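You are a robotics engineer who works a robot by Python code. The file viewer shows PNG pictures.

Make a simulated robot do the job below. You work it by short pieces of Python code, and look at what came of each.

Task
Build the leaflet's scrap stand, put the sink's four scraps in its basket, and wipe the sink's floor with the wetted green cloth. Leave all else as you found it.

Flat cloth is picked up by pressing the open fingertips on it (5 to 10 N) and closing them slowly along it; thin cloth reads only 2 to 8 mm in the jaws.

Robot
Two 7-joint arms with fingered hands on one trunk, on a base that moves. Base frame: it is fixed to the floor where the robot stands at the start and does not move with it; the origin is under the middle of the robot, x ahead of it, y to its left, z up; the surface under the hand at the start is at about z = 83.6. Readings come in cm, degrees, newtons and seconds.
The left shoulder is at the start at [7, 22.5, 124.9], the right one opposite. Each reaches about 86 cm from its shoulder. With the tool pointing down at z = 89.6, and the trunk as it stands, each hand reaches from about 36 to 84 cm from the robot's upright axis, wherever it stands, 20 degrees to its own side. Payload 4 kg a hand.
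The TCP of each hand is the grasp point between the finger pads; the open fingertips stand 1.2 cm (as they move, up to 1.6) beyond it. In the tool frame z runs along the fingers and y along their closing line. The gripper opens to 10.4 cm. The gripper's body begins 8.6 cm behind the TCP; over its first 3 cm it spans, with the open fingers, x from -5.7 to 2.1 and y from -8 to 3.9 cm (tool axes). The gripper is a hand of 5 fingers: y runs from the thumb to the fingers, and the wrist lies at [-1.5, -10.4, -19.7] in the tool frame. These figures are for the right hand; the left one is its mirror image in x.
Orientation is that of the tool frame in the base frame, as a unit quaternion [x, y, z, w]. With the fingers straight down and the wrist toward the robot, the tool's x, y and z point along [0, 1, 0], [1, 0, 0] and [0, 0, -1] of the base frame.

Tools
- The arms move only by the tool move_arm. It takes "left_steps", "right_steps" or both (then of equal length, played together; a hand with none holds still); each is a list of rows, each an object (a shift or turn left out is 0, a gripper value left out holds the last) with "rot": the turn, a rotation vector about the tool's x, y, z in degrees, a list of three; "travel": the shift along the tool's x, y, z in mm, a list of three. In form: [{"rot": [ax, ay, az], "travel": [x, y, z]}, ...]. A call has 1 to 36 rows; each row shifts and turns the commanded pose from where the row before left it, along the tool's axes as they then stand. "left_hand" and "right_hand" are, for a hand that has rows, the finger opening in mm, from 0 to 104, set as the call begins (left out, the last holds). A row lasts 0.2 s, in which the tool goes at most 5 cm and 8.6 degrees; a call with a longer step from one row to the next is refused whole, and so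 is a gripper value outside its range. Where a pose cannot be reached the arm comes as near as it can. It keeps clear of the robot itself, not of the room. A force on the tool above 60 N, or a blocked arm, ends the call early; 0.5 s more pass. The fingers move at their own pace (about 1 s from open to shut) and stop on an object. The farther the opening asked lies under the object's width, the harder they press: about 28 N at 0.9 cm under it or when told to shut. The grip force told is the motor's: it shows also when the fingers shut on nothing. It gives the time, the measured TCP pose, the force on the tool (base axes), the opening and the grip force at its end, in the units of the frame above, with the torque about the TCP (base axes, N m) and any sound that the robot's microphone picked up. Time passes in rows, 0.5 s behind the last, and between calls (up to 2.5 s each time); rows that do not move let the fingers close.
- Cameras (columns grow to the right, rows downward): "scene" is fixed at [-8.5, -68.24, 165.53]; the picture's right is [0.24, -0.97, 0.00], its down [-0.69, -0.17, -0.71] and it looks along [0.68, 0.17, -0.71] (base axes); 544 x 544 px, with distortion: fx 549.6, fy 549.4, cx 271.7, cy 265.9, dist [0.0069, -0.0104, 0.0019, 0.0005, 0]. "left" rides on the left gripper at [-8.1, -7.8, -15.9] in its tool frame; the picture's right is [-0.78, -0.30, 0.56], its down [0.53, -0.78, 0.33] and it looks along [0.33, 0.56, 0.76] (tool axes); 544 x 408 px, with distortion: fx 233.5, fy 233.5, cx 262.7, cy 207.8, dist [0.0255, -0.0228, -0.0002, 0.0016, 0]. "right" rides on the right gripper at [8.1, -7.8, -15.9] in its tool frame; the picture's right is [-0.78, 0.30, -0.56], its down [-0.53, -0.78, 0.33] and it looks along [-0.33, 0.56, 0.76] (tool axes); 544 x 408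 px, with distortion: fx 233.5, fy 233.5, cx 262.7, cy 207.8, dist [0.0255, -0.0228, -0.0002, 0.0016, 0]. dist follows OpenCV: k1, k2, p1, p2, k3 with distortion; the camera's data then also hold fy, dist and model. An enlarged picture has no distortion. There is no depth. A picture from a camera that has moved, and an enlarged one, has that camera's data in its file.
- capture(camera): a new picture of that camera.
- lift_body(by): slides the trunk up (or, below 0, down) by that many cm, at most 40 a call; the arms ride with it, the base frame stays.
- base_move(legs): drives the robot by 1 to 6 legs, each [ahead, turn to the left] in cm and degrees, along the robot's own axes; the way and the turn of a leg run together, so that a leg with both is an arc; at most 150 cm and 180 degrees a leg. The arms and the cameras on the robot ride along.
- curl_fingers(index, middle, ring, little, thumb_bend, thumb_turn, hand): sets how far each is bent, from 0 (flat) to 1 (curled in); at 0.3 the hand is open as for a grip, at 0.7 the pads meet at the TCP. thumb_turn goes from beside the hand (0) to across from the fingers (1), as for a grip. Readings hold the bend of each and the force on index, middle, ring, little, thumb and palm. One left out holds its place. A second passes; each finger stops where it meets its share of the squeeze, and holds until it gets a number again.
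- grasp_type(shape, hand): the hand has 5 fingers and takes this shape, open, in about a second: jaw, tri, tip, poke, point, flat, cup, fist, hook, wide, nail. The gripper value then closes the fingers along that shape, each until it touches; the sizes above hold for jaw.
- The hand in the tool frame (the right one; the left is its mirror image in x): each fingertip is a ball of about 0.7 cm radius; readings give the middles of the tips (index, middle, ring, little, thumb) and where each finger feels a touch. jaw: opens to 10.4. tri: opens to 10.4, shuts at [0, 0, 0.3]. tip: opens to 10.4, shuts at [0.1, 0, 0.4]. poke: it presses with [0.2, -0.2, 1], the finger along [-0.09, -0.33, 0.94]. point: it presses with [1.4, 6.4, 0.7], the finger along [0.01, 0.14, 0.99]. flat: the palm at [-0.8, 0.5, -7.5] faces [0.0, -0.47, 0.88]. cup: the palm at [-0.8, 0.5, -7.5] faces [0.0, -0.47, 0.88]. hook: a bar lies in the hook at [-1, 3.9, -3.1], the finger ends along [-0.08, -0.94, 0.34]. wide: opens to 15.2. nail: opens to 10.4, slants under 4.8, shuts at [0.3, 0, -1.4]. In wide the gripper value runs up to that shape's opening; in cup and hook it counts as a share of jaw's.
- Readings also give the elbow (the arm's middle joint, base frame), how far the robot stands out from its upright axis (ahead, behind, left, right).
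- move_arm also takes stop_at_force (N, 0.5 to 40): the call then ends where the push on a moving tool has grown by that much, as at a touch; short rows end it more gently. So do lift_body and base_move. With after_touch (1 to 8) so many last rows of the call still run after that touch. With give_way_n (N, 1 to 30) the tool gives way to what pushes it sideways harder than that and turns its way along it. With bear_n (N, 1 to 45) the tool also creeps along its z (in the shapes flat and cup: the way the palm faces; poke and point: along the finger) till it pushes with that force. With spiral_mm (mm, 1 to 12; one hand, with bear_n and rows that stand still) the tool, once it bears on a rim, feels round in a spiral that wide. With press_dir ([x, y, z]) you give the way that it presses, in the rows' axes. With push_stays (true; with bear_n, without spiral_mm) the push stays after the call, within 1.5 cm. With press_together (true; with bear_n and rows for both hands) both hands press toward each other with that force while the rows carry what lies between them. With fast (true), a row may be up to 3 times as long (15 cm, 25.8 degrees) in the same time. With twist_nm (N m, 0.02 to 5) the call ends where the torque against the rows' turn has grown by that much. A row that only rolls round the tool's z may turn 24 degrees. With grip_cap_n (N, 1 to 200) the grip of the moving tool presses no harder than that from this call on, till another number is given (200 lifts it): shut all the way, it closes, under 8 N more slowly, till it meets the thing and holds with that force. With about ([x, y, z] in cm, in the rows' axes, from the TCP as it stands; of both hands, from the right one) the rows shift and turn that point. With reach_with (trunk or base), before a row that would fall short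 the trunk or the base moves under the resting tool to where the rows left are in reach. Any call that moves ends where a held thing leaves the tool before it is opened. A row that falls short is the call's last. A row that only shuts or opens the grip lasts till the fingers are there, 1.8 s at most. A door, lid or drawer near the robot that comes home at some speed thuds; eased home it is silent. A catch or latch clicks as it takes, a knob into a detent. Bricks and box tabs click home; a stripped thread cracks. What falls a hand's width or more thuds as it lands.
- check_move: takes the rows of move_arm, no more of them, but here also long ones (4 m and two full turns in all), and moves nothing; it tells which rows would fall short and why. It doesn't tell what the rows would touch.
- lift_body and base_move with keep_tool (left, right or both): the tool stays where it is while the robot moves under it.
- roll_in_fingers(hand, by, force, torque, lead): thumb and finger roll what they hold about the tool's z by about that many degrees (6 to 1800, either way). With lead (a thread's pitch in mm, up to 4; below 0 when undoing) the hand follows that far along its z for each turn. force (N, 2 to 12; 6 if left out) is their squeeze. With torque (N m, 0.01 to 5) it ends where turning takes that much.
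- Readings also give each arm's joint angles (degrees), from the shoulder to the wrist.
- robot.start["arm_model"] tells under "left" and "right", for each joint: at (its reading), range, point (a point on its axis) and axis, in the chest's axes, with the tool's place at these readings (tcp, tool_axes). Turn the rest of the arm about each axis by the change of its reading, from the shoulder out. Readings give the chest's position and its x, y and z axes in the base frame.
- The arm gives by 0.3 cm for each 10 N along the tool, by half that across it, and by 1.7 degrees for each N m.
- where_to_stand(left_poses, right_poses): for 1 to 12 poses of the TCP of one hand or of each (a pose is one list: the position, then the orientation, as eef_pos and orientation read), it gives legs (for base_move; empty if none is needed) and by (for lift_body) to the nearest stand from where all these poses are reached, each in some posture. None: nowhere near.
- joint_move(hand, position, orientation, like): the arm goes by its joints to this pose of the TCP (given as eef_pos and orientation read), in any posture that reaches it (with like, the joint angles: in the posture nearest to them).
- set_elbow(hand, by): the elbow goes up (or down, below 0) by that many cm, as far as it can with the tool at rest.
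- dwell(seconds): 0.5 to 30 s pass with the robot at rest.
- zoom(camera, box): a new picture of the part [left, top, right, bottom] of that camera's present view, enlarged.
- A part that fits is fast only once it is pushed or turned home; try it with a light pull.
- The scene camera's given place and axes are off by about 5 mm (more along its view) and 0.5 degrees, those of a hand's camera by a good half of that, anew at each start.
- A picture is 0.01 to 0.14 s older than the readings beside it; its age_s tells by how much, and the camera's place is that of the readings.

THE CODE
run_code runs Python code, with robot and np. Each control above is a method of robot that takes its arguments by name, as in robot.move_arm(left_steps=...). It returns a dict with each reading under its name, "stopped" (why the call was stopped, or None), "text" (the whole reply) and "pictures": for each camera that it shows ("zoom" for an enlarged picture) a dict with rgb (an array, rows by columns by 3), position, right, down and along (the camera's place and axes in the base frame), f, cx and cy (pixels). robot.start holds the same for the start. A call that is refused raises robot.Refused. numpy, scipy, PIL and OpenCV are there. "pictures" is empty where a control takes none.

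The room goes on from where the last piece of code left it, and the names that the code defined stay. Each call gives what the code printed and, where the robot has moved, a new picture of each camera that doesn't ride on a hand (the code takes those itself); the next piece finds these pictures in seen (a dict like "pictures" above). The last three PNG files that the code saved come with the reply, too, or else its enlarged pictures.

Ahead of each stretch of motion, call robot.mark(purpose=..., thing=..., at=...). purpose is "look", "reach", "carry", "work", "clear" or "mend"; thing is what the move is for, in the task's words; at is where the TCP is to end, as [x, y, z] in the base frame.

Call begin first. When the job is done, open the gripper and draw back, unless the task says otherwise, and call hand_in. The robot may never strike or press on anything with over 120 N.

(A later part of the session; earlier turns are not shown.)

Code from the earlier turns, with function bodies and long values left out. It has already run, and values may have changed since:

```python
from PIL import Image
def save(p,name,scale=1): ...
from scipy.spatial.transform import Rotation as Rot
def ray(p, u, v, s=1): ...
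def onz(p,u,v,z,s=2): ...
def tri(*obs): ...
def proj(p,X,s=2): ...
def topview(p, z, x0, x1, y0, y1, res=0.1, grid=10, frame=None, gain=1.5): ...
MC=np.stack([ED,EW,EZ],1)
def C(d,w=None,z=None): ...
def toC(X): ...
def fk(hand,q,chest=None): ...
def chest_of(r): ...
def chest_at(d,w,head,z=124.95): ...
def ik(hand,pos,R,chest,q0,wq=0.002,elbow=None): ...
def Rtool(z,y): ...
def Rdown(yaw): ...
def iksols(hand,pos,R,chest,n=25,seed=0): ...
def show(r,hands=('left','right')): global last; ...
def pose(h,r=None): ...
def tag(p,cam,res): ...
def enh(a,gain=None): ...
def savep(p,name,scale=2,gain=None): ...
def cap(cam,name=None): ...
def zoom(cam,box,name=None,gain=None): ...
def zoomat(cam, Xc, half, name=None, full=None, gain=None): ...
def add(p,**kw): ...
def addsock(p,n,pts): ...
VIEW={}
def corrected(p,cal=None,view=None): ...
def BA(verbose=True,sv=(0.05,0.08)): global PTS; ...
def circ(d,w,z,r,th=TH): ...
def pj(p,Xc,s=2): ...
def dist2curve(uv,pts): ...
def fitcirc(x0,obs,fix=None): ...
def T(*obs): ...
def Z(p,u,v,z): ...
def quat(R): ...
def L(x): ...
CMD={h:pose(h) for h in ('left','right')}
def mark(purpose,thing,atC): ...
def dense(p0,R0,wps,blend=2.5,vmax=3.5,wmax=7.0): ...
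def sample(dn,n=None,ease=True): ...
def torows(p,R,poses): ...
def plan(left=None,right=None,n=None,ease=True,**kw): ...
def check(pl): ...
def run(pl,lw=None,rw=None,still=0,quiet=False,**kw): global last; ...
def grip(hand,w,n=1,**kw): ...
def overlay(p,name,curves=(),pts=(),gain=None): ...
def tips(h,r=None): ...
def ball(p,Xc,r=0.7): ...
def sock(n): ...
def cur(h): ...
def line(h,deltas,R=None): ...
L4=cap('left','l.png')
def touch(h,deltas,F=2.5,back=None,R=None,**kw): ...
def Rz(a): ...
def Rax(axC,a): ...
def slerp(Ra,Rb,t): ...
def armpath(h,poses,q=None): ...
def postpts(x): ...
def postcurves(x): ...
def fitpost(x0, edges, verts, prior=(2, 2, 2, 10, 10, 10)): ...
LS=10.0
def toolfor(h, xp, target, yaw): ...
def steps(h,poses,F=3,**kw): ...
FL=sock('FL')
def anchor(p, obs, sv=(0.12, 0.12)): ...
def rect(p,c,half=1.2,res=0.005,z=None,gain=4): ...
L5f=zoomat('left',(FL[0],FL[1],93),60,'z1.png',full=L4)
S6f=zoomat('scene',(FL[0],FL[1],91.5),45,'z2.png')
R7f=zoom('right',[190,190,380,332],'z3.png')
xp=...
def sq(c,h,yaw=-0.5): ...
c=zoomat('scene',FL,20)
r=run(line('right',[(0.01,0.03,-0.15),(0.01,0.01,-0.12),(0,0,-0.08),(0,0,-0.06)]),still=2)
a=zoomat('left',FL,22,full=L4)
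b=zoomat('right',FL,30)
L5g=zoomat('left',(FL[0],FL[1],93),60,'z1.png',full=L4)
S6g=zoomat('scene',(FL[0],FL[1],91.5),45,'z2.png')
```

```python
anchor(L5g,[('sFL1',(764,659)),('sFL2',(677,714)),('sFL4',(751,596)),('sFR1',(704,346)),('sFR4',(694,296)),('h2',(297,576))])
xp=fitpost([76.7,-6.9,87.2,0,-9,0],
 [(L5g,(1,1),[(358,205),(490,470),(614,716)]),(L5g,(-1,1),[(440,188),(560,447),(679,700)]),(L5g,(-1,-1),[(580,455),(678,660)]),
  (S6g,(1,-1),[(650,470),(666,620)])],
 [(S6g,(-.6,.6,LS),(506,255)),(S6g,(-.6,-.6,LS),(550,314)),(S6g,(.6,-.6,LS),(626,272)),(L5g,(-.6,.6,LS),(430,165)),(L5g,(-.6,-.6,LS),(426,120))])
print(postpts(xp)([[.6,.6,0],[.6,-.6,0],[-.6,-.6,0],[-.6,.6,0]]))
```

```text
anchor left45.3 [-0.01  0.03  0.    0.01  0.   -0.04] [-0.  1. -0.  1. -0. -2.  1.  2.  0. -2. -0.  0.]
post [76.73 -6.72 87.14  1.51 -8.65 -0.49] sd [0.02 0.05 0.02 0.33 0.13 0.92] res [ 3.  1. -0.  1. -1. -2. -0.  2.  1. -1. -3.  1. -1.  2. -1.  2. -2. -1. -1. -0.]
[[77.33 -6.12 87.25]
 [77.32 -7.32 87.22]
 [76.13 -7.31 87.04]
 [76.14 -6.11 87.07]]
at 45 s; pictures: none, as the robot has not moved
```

```python
def toolfor2(h,xp,xt):
    Rp=Rot.from_rotvec(np.radians(xp[3:6])).as_matrix(); Rd=Rot.from_rotvec(np.radians(xt[3:6])).as_matrix(); D=MC@Rd@Rp.T@MC.T
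    p,R=CMD[h]; return C(xt[:3])+D@(p-C(xp[:3])),D@R
mark('mend','post',(FL[0]-0.9,FL[1]+0.2,96))
xt=np.array([FL[0]+0.22,FL[1]-0.22,FL[2]+0.17,-7,-8,-0.5])
mid=(xp+xt)/2; mid[2]=87.6; hi=xt.copy(); hi[2]=87.55
poses=[(CMD['right'][0]+C(0,0,0.4),CMD['right'][1]),toolfor2('right',xp,mid),toolfor2('right',xp,hi),toolfor2('right',xp,xt)]
print([toC(p[0]) for p in poses])
r=run({'right':poses},still=1); print(r['right_fingertips'])
L5h=zoomat('left',(FL[0],FL[1],93),60,'z1.png',full=L4)
S6h=zoomat('scene',(FL[0],FL[1],91.5),45,'z2.png')
R7h=zoom('right',[190,190,380,332],'z3.png')
```

```text
[array([75.42, -7.64, 96.29]), array([74.91, -7.19, 96.4 ]), array([74.41, -6.75, 96.35]), array([74.41, -6.75, 96.05])]
t 46.6 stopped None base [16.75, -13.59, -38.7] chest [17.04, -12.99, 124.95]
right C [74.44 -6.65 95.8 ] y [1.   0.   0.06] z [ 0.01  0.99 -0.13] F [-0.42  0.    0.4 ] T [-0.01 -0.04  0.02] w 0.62 g 20.5 ff [9.7, 9.3, 0.1, 0.1, 19.0, 0.1]
   q [-1.7, 20.9, 1.4, 99.5, 98.1, -45.3, 7.3] elbow [ 33.22 -30.25  93.96]
   >> left_touch: [[-0.85, 4.52, -0.27], [0.77, 4.42, 0.24], -, -, [0.02, -4.66, -0.3]]
   >> right_touch: [[0.85, 0.7, 0.45], [-1.23, 0.22, 0.16], -, -, [-0.11, -0.68, 0.31]]
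   >> right joints allow a turn about the tool's z of: [180.0, -150.0]
   err [ 0.04  0.1  -0.25] [ 0.03 -0.13 -0.07] rows 4
[[0.7, 1.07, 0.4], [-1.4, 0.68, 0.14], [-2.52, -0.47, -6.53], [-3.7, -0.56, -7.0], [-0.09, -1.06, 0.29]]
at 47 s; pictures: scene, z1.png, z2.png, z3.png
```

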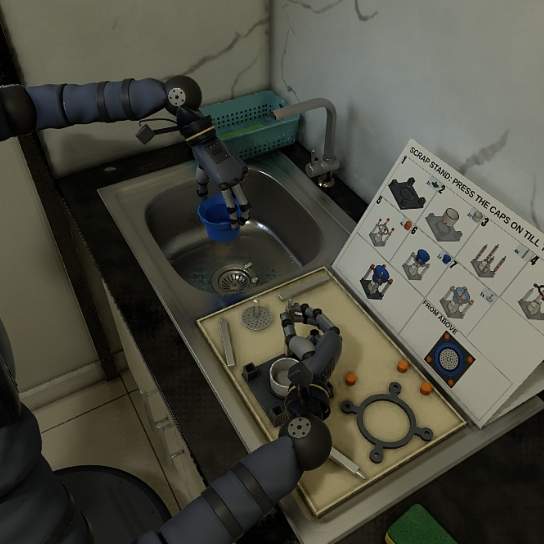

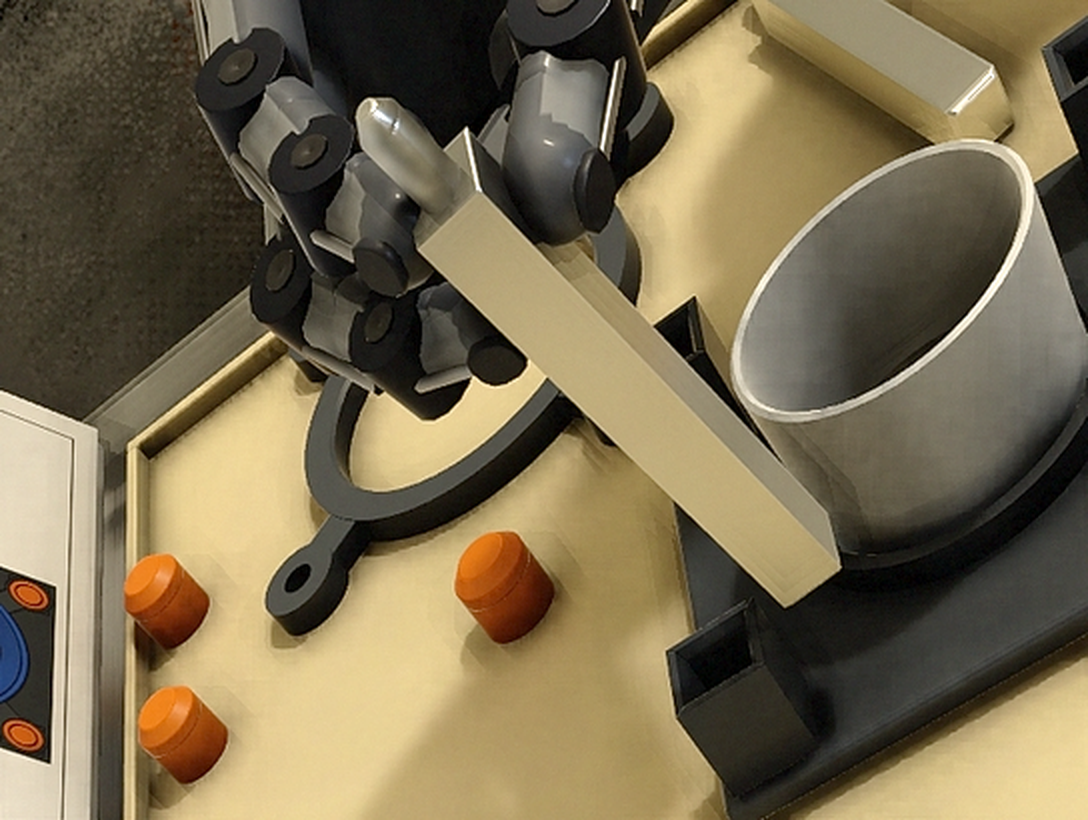

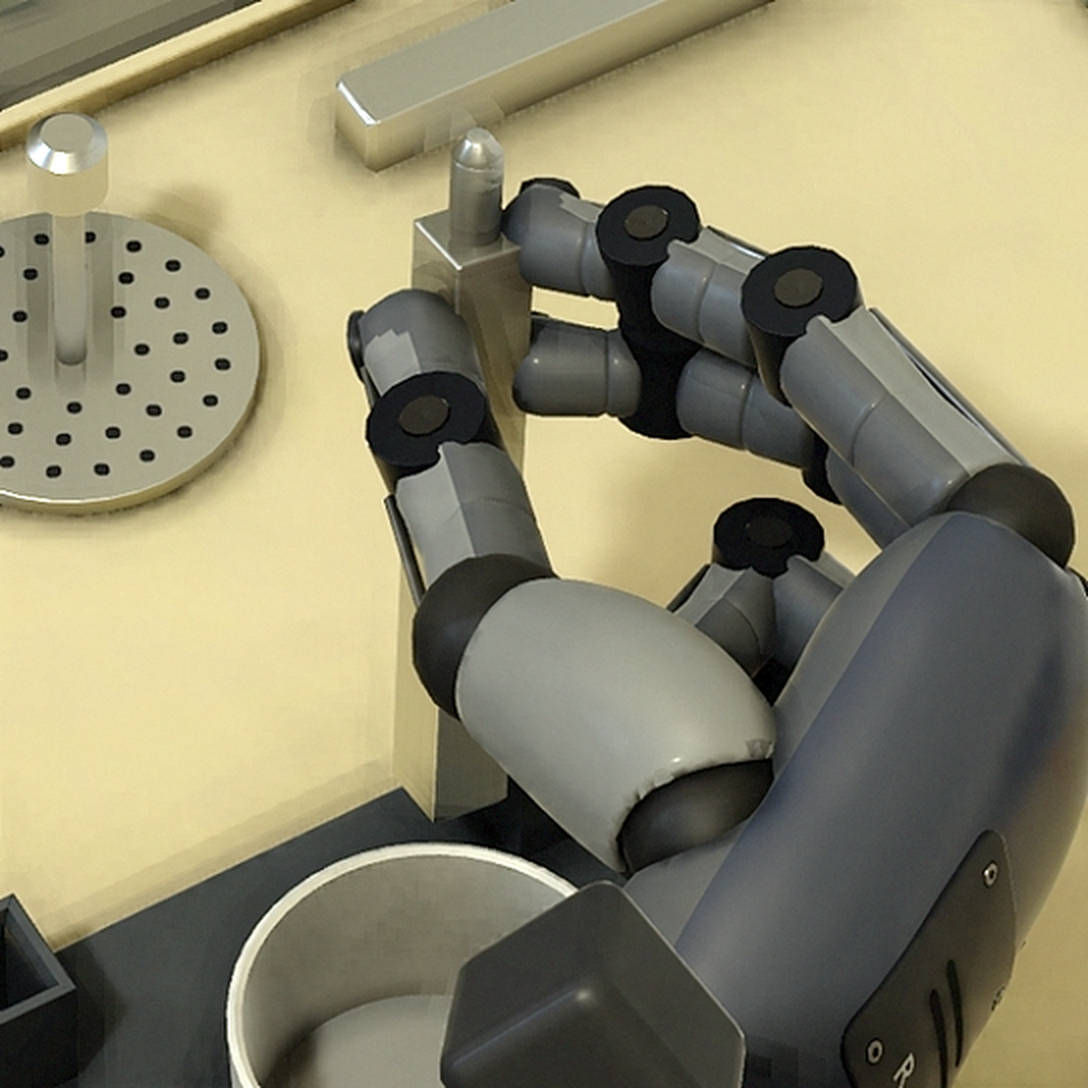

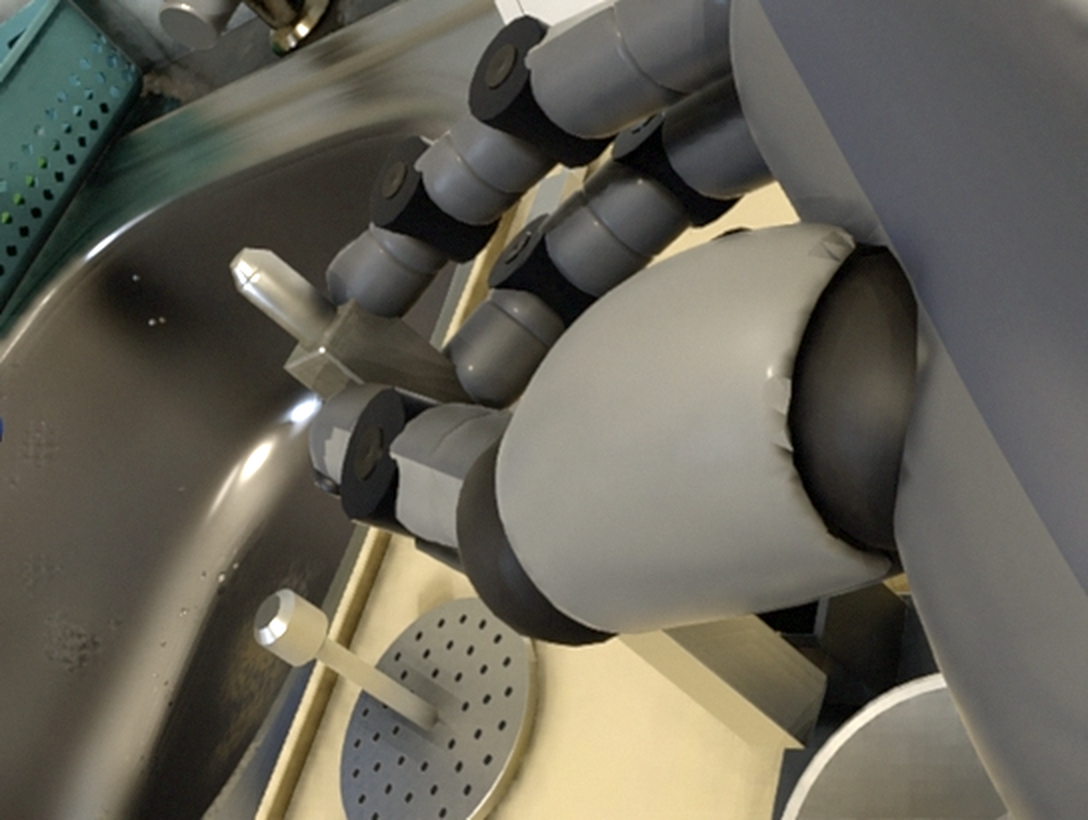

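```python
r=run(line('right',[(0,0,0.5),(0,0,0.4)]),still=3,rw=0,grip_cap_n=8); print(r['right_fingertips'],r['right_bend'])
L5i=zoomat('left',(FL[0],FL[1],93.5),60,'z1.png',full=L4)
S6i=zoomat('scene',(FL[0],FL[1],91.5),45,'z2.png')
R7i=zoom('right',[190,190,380,332],'z3.png')
```

```text
t 47.9 stopped None base [16.75, -13.59, -38.7] chest [17.05, -13.0, 124.95]
right C [74.38 -6.63 96.87] y [1.   0.   0.06] z [ 0.01  0.99 -0.13] F [ 0.78 -1.34 -0.4 ] T [ 0.    0.01 -0.04] w 0.64 g 7.6 ff [2.5, 5.6, 0.1, 0.0, 8.3, 0.0]
   q [-1.5, 21.6, 1.4, 100.9, 97.3, -45.0, 9.4] elbow [ 33.57 -30.54  94.26]
   >> left_touch: [[-0.78, 4.49, -0.33], [0.76, 4.43, 0.35], -, -, [0.12, -4.69, -0.32]]
   >> right_touch: [[0.79, 0.47, 0.34], [-0.91, 0.43, 0.28], -, -, [-0.11, -0.69, 0.37]]
   >> right joints allow a turn about the tool's z of: [180.0, -160.0]
   err [-0.03  0.12 -0.08] [ 0.03 -0.13 -0.07] rows 2
[[0.81, 1.01, 0.3], [-0.95, 0.95, 0.32], [-2.51, -0.33, -6.58], [-3.67, -0.54, -6.98], [-0.14, -1.2, 0.26]] [0.68, 0.68, 1.0, 1.0, 0.68, 1.0]
at 48 s; pictures: scene, z1.png, z2.png, z3.png
```

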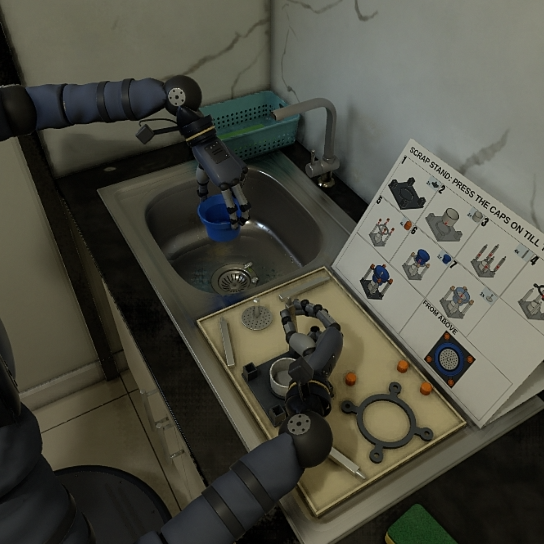

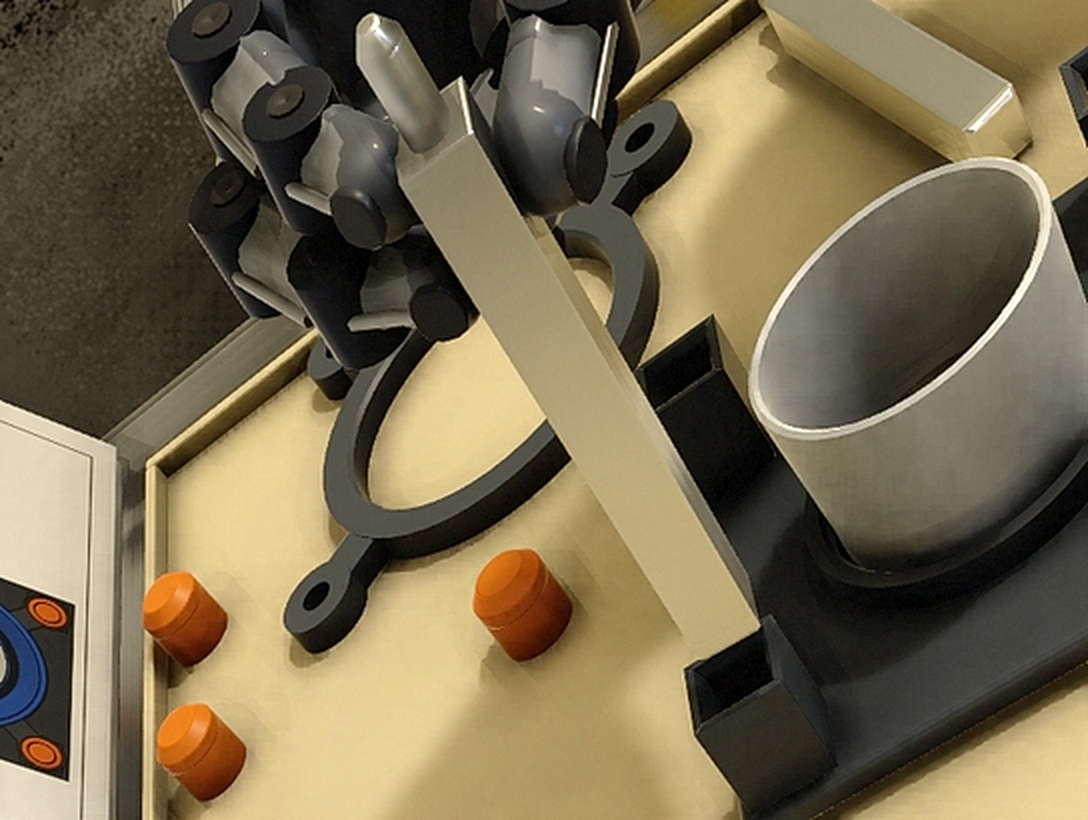

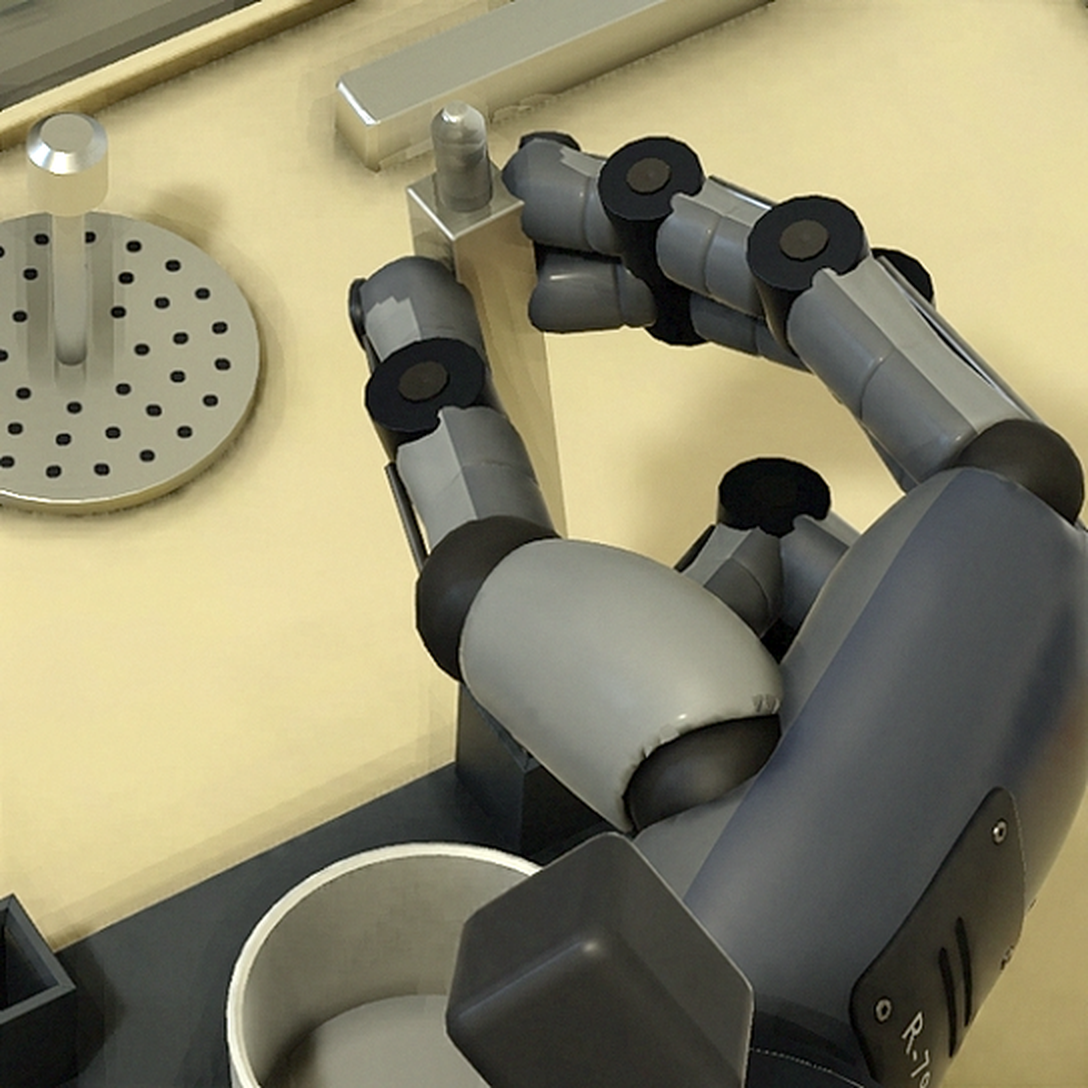

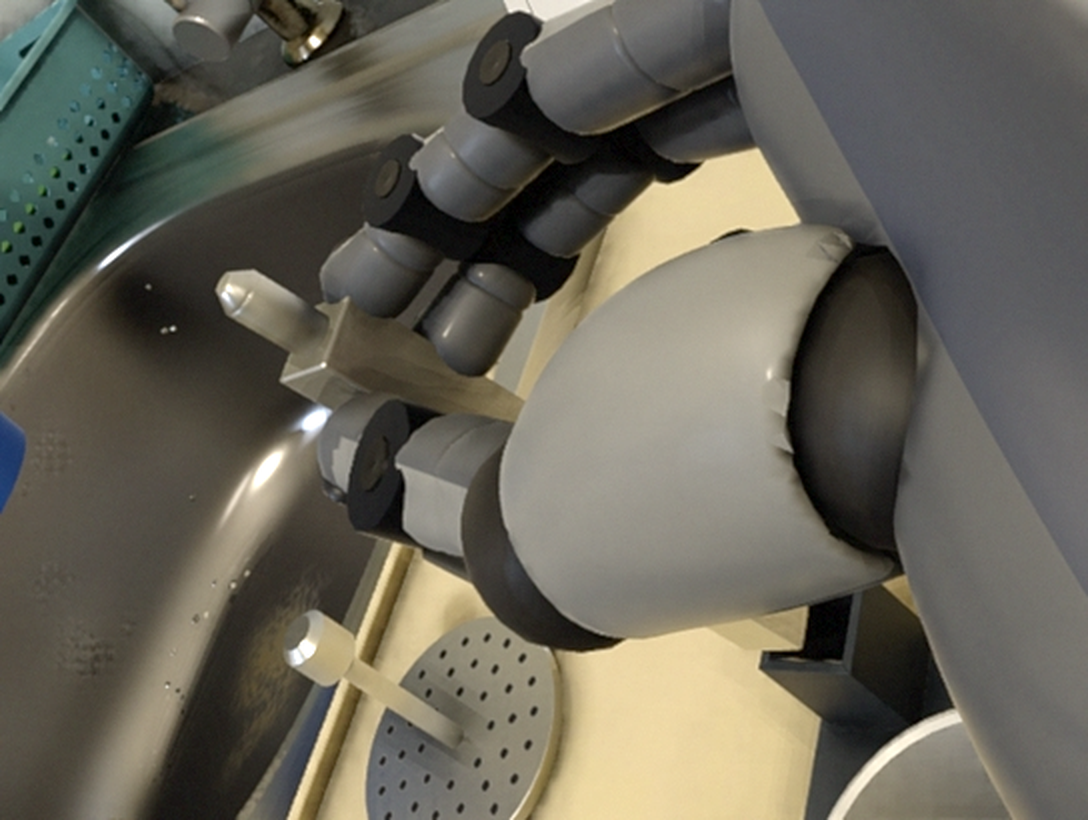

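```python
ims=[]
for i in range(2):
    r=robot.dwell(seconds=0.7); last=r; print(r['time_s'],r['right_fingertips'],r['right_finger forces'],r['right_ft_force'])
    a=zoom('right',[190,190,380,332]); ims.append(enh(a['rgb']))
Image.fromarray(np.hstack([enh(R7i['rgb'])[100:410,80:480]]+[i[100:410,80:480] for i in ims])).save('z1.png')
L5j=zoomat('left',(FL[0],FL[1],93.5),60,'z2.png',full=L4); R7j=a
```

```text
48.6 [[0.81, 1.01, 0.3], [-0.95, 0.95, 0.32], [-2.51, -0.33, -6.58], [-3.67, -0.54, -6.98], [-0.14, -1.2, 0.26]] [2.4, 5.6, 0.0, 0.0, 8.1, 0.0] [-0.6, 0.0, -0.4]
49.3 [[0.81, 1.01, 0.3], [-0.95, 0.95, 0.32], [-2.51, -0.33, -6.58], [-3.67, -0.54, -6.98], [-0.14, -1.2, 0.26]] [2.8, 5.3, 0.1, 0.0, 8.1, 0.0] [-0.4, 0.5, -0.2]
at 49 s; pictures: scene, z1.png, z2.png
```

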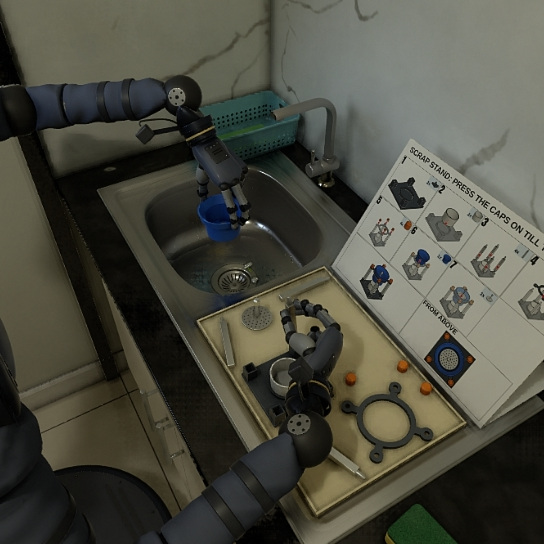

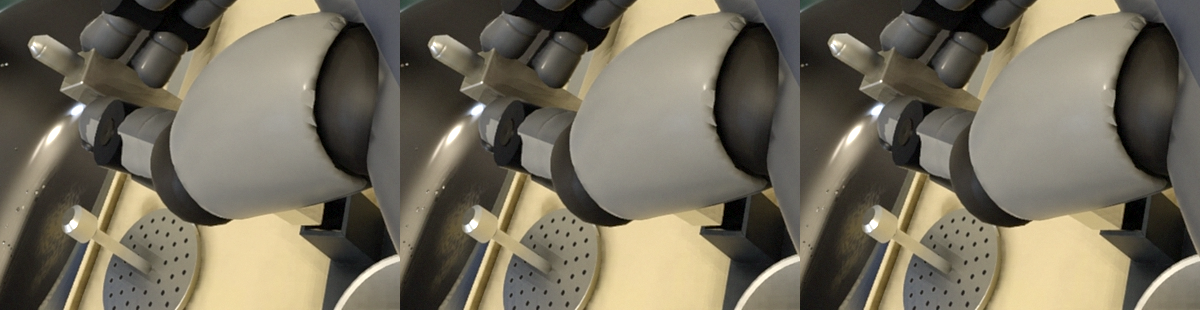

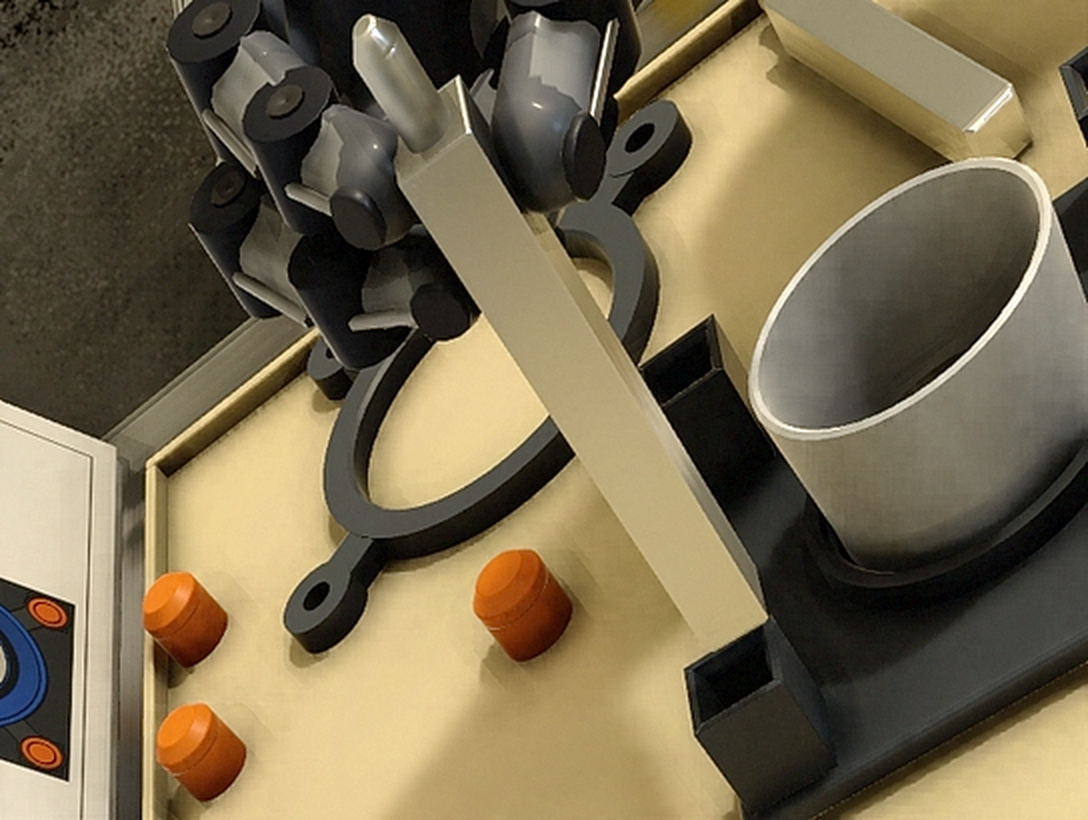

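```python
S6j=zoomat('scene',(FL[0],FL[1],91.5),45,'z2.png'); savep(R7j,'z3.png')
```

```text
at 49 s; pictures: z2.png, z3.png
```

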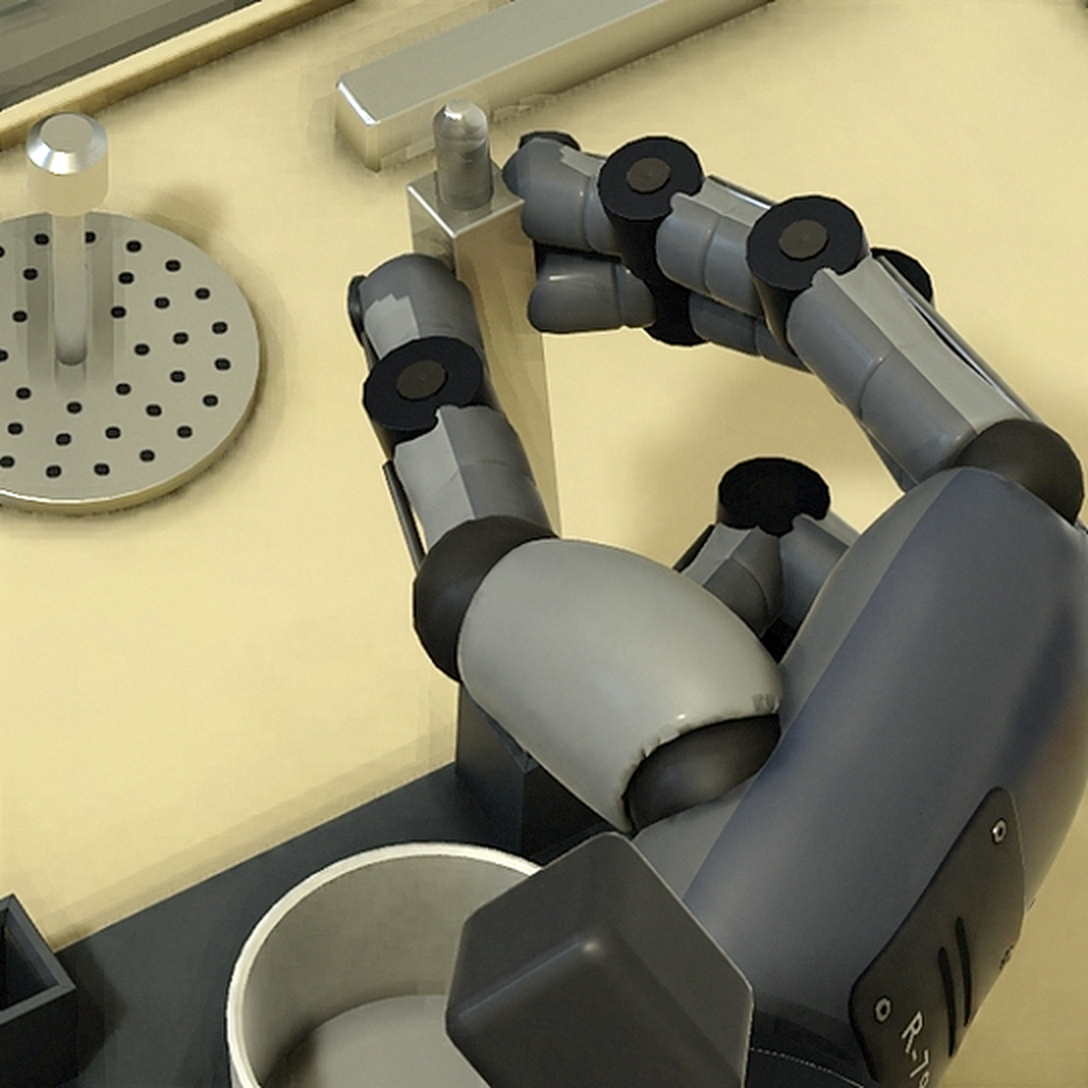

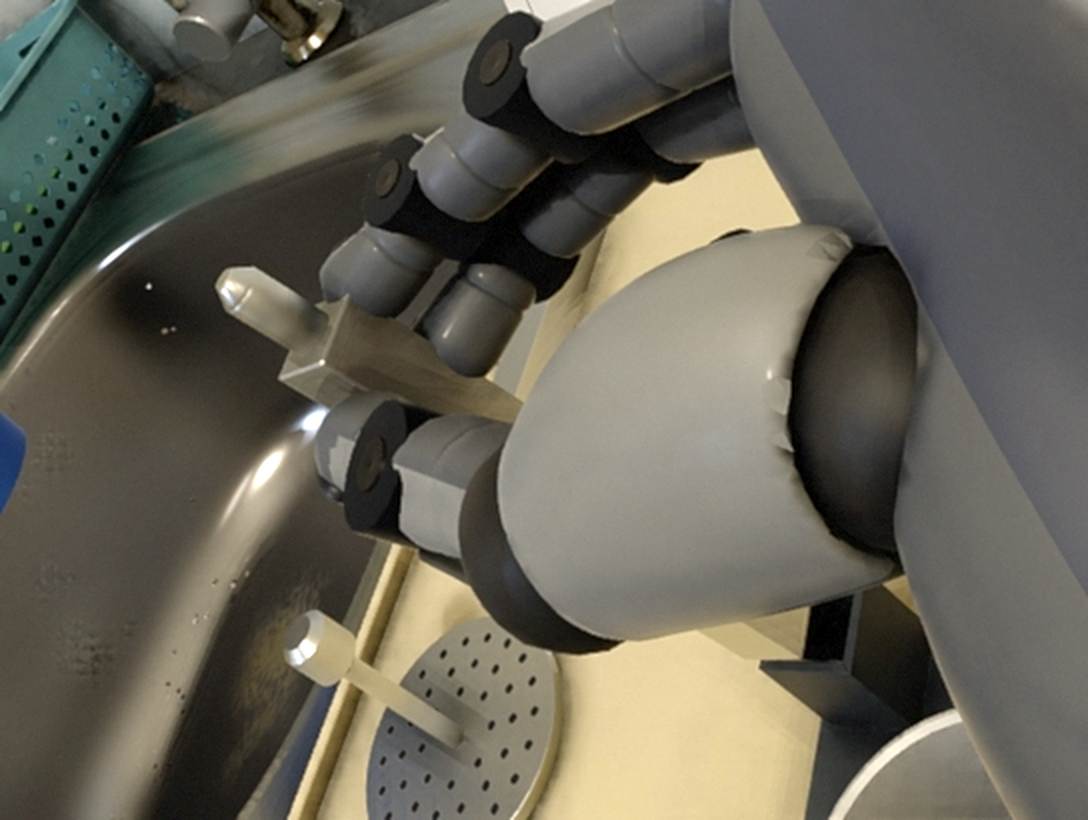

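```python
anchor(L5j,[('sFL1',(783,678)),('sFL2',(695,733)),('sFL3',(686,669)),('sFR1',(723,365)),('sFR4',(713,315)),('h2',(316,595))])
anchor(R7j,[('sFL1',(760,667)),('sFL4',(850,668)),('knob',(295,631))])
xp=fitpost([75.2,-7.0,88.1,-7,-5,0],
 [(L5j,(1,1),[(399,181),(550,417),(697,648)]),(L5j,(-1,1),[(482,152),(625,390),(766,618)]),(L5j,(-1,-1),[(580,272),(690,450),(757,563)]),
  (S6j,(1,-1),[(545,390),(560,520)]),(R7j,(-1,1),[(701,630),(746,659)])],
 [(S6j,(-.6,.6,LS),(407,184)),(S6j,(-.6,-.6,LS),(453,236)),(S6j,(.6,-.6,LS),(525,201)),(L5j,(-.6,.6,LS),(470,132)),(L5j,(-.6,-.6,LS),(460,75))])
xt=np.array([FL[0]+0.12,FL[1]-0.12,FL[2]+0.07,-6,-6,-0.5])
ps=[]
for z in (87.6,87.35,87.22,87.15):
    x=xt.copy(); x[2]=z; ps.append(toolfor2('right',xp,x))
r=run({'right':ps}); print(r['right_fingertips'])
L5k=zoomat('left',(FL[0],FL[1],93.5),60,'z1.png',full=L4)
a=zoomat('left',FL,22,'z2.png',full=L4,gain=3)
b=zoomat('right',FL,30,'z3.png',gain=3)
```

```text
anchor left49.3 [-0.02  0.01  0.01 -0.    0.   -0.04] [-0.  1.  1.  1. -1. -2.  1.  2.  0. -2.  0.  0.]
anchor right49.3 [ 0.07 -0.03 -0.1  -0.03  0.01 -0.03] [-1. -2. -0.  2.  2.  0.]
post [74.83 -7.03 87.99 -6.56 -3.06 -2.25] sd [0.01 0.04 0.02 0.28 0.12 0.83] res [ 4. -0. -5.  1. -1. -0.  1.  3.  3.  0.  2.  0. -2. -2.  1. -4.  2.  1.  2. -2. -1. -1. -2.]
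t 50.4 stopped None base [16.75, -13.59, -38.7] chest [17.06, -13.01, 124.95]
right C [74.5  -6.72 96.01] y [0.99 0.04 0.11] z [-0.03  0.99 -0.12] F [-0.14 -0.14 -0.2 ] T [ 0.01 -0.01 -0.01] w 0.69 g 8.0 ff [2.8, 5.2, 0.0, 0.0, 8.1, 0.0]
   q [-0.2, 20.2, 2.2, 96.7, 101.5, -48.5, 1.9] elbow [ 33.91 -29.73  93.7 ]
   >> left_touch: [[-0.75, 4.51, -0.3], [0.78, 4.42, 0.29], -, -, [0.04, -4.69, -0.28]]
   >> right_touch: [[0.9, 0.55, 0.26], [-0.87, 0.51, 0.27], -, -, [-0.1, -0.66, 0.25]]
   >> right joints allow a turn about the tool's z of: [190.0, -110.0]
   err [-0.14  0.14 -0.08] [-0.14  0.32  0.06] rows 4
[[0.81, 1.01, 0.3], [-0.95, 0.95, 0.32], [-2.51, -0.33, -6.58], [-3.67, -0.54, -6.98], [-0.14, -1.2, 0.26]]
at 50 s; pictures: scene, z1.png, z2.png, z3.png
```

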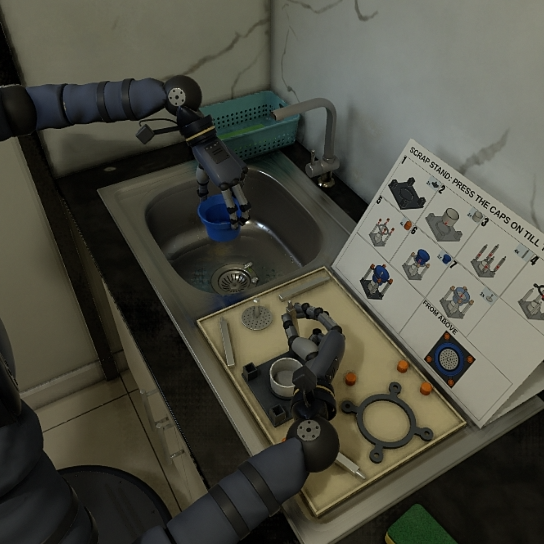

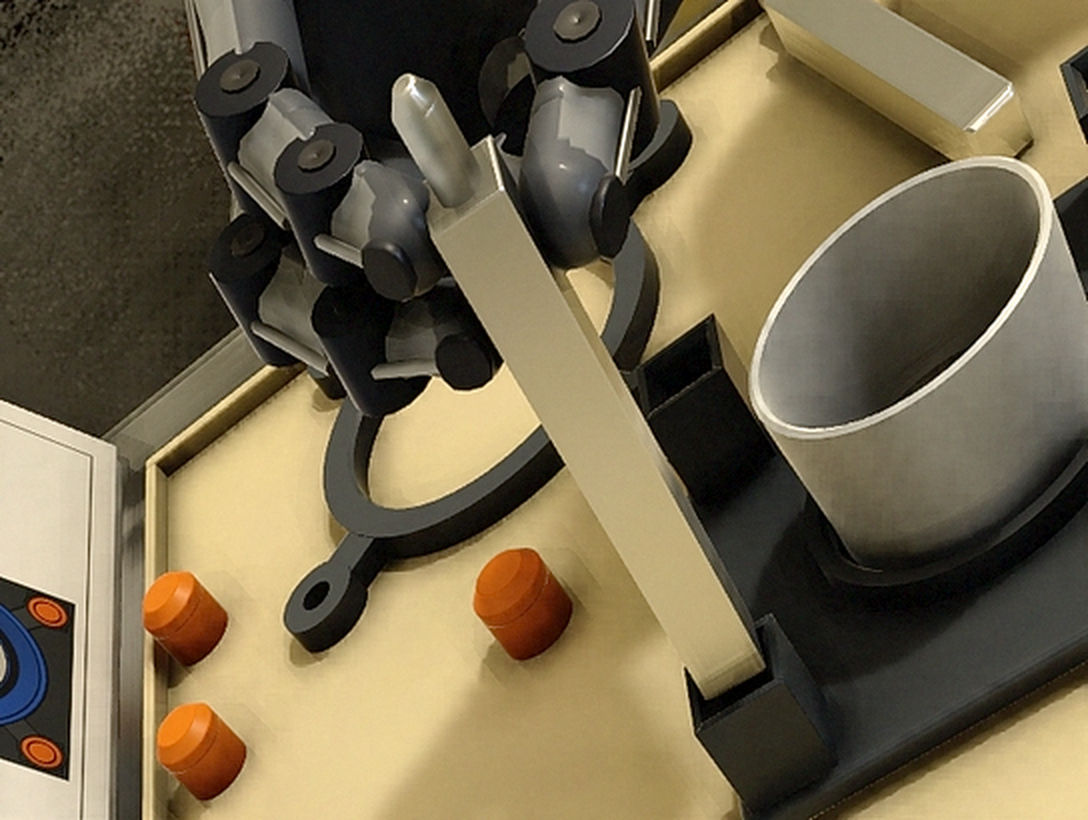

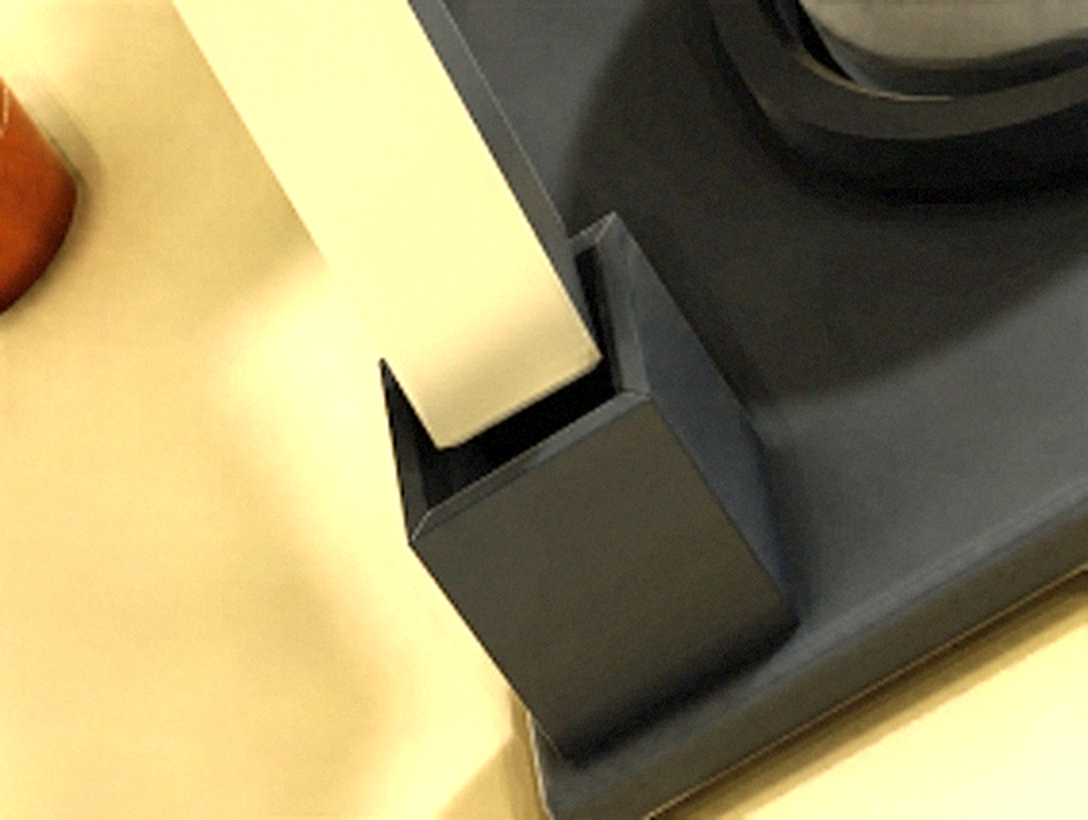

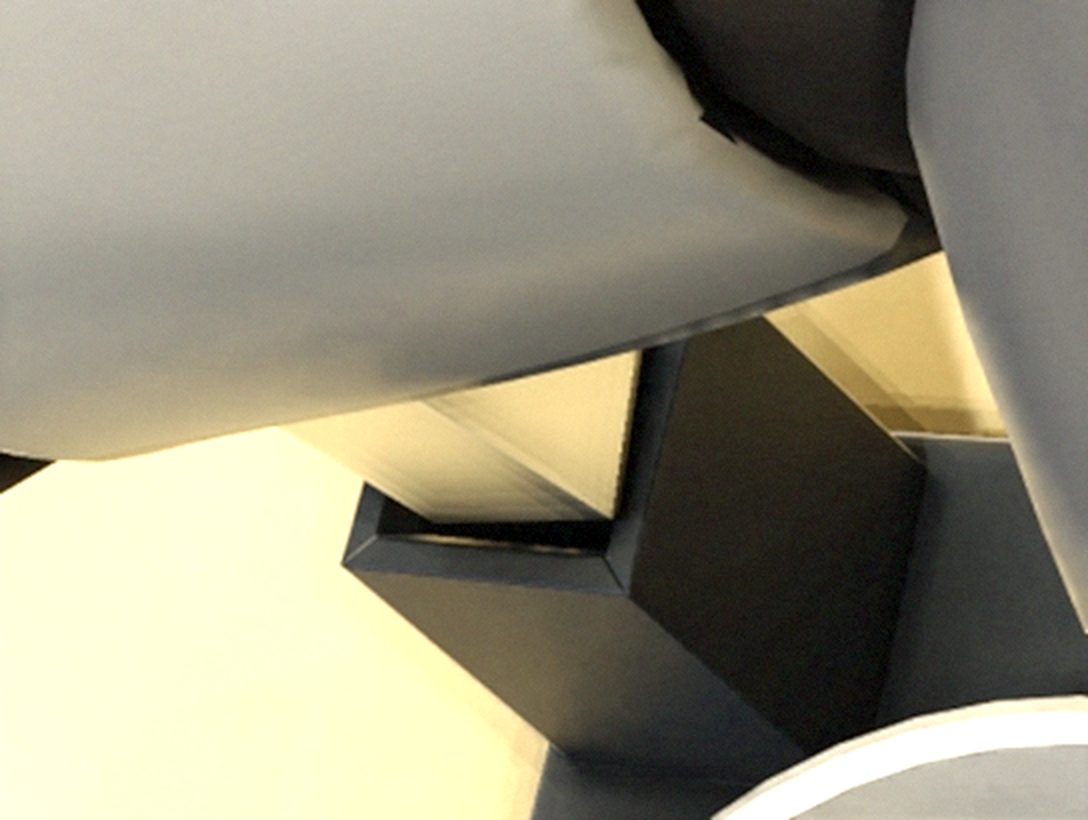

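```python
anchor(a,[('sFL1',(648,393)),('sFL2',(411,543)),('sFL4',(614,212)),('sFL3',(382,358))])
anchor(b,[('sFL1',(342,565)),('sFL4',(630,598))])
for o in ([(a,601,357),(b,432,521)],[(a,572,250),(b,615,518)]):
    X,e=T(*o); print(X-FL,e)
xp=fitpost(xt,[(L5k,(1,1),[(432,235),(565,465),(703,695)]),(L5k,(-1,1),[(512,205),(640,440),(763,663)]),(a,(1,1),[(173,0),(437,443)]),(a,(-1,1),[(409,0),(601,355)]),(a,(-1,-1),[(444,0),(570,243)]),(b,(-1,1),[(278,428),(430,520)]),(b,(-1,-1),[(440,403),(605,513)])],
 [(L5k,(-.6,.6,LS),(502,188)),(L5k,(-.6,-.6,LS),(491,135)),(a,(-.6,.6,0.08),(601,356)),(b,(-.6,.6,0.08),(432,521))],prior=(1,1,1,2,2,2))
print(xp[:3]-FL)
```

```text
anchor left50.4 [-0.06  0.01  0.    0.01  0.02  0.02] [ 0. -1.  1. -0. -1.  0. -1.  1.]
anchor right50.4 [ 0.03 -0.02 -0.08 -0.03  0.02  0.03] [ 2.  2. -2. -2.]
[-0.63  0.38  0.05] [0.01, 0.01]
[-0.56 -0.75  0.05] [0.03, 0.03]
post [75.39 -7.16 87.18 -7.29 -5.53  2.6 ] sd [0.   0.01 0.01 0.28 0.1  0.35] res [ 2. -1.  0. -2. -2. -1.  2.  3.  2.  1.  5.  0.  2. -0.  8. -2.  1. -2. -3. -3. -2. -3.  4.  2.]
[-0.01 -0.23  0.1 ]
at 50 s; pictures: none, as the robot has not moved
```

```python
mark('carry','post',(FL[0],FL[1]-0.7,94.4))
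ps=[]
for dx,dy,dz,t1,t2 in [(0,-0.05,0.08,-7,-5.5),(0,0.0,-0.03,-6.5,-5),(0,0.02,-0.15,-5.5,-4.5),(0,0.02,-0.3,-4,-3.5)]:
    ps.append(toolfor2('right',xp,np.array([FL[0]+dx,FL[1]+dy,FL[2]+dz,t1,t2,0.3])))
r=run({'right':ps}); print(r['right_fingertips'])
a=zoomat('left',FL+[0,0,1],30,'z2.png',full=L4,gain=3)
b=zoom('right',[190,190,380,332],'z3.png')
```

```text
t 51.6 stopped None base [16.75, -13.59, -38.7] chest [17.06, -12.99, 124.95]
right C [75.17 -6.96 95.52] y [ 1.   -0.01  0.08] z [ 0.02  1.   -0.06] F [ 0.21  0.07 -1.6 ] T [ 0.01 -0.01 -0.02] w 0.59 g 8.2 ff [2.7, 5.2, 0.1, 0.0, 7.8, 0.0]
   q [-1.0, 18.0, 3.3, 95.5, 103.1, -47.3, 1.5] elbow [ 33.43 -28.81  93.64]
   >> left_touch: [[-0.78, 4.5, -0.37], [0.69, 4.43, 0.23], -, -, [0.07, -4.78, -0.33]]
   >> right_touch: [[0.9, 0.53, 0.4], [-0.9, 0.47, 0.24], -, -, [-0.01, -0.69, 0.28]]
   >> right joints allow a turn about the tool's z of: [200.0, -110.0]
   err [ 0.21  0.14 -0.19] [ 0.15 -0.03 -0.17] rows 4
[[0.88, 1.0, 0.36], [-0.89, 0.84, 0.25], [-2.51, -0.33, -6.58], [-3.67, -0.54, -6.98], [0.0, -1.14, 0.38]]
at 52 s; pictures: scene, z2.png, z3.png
```

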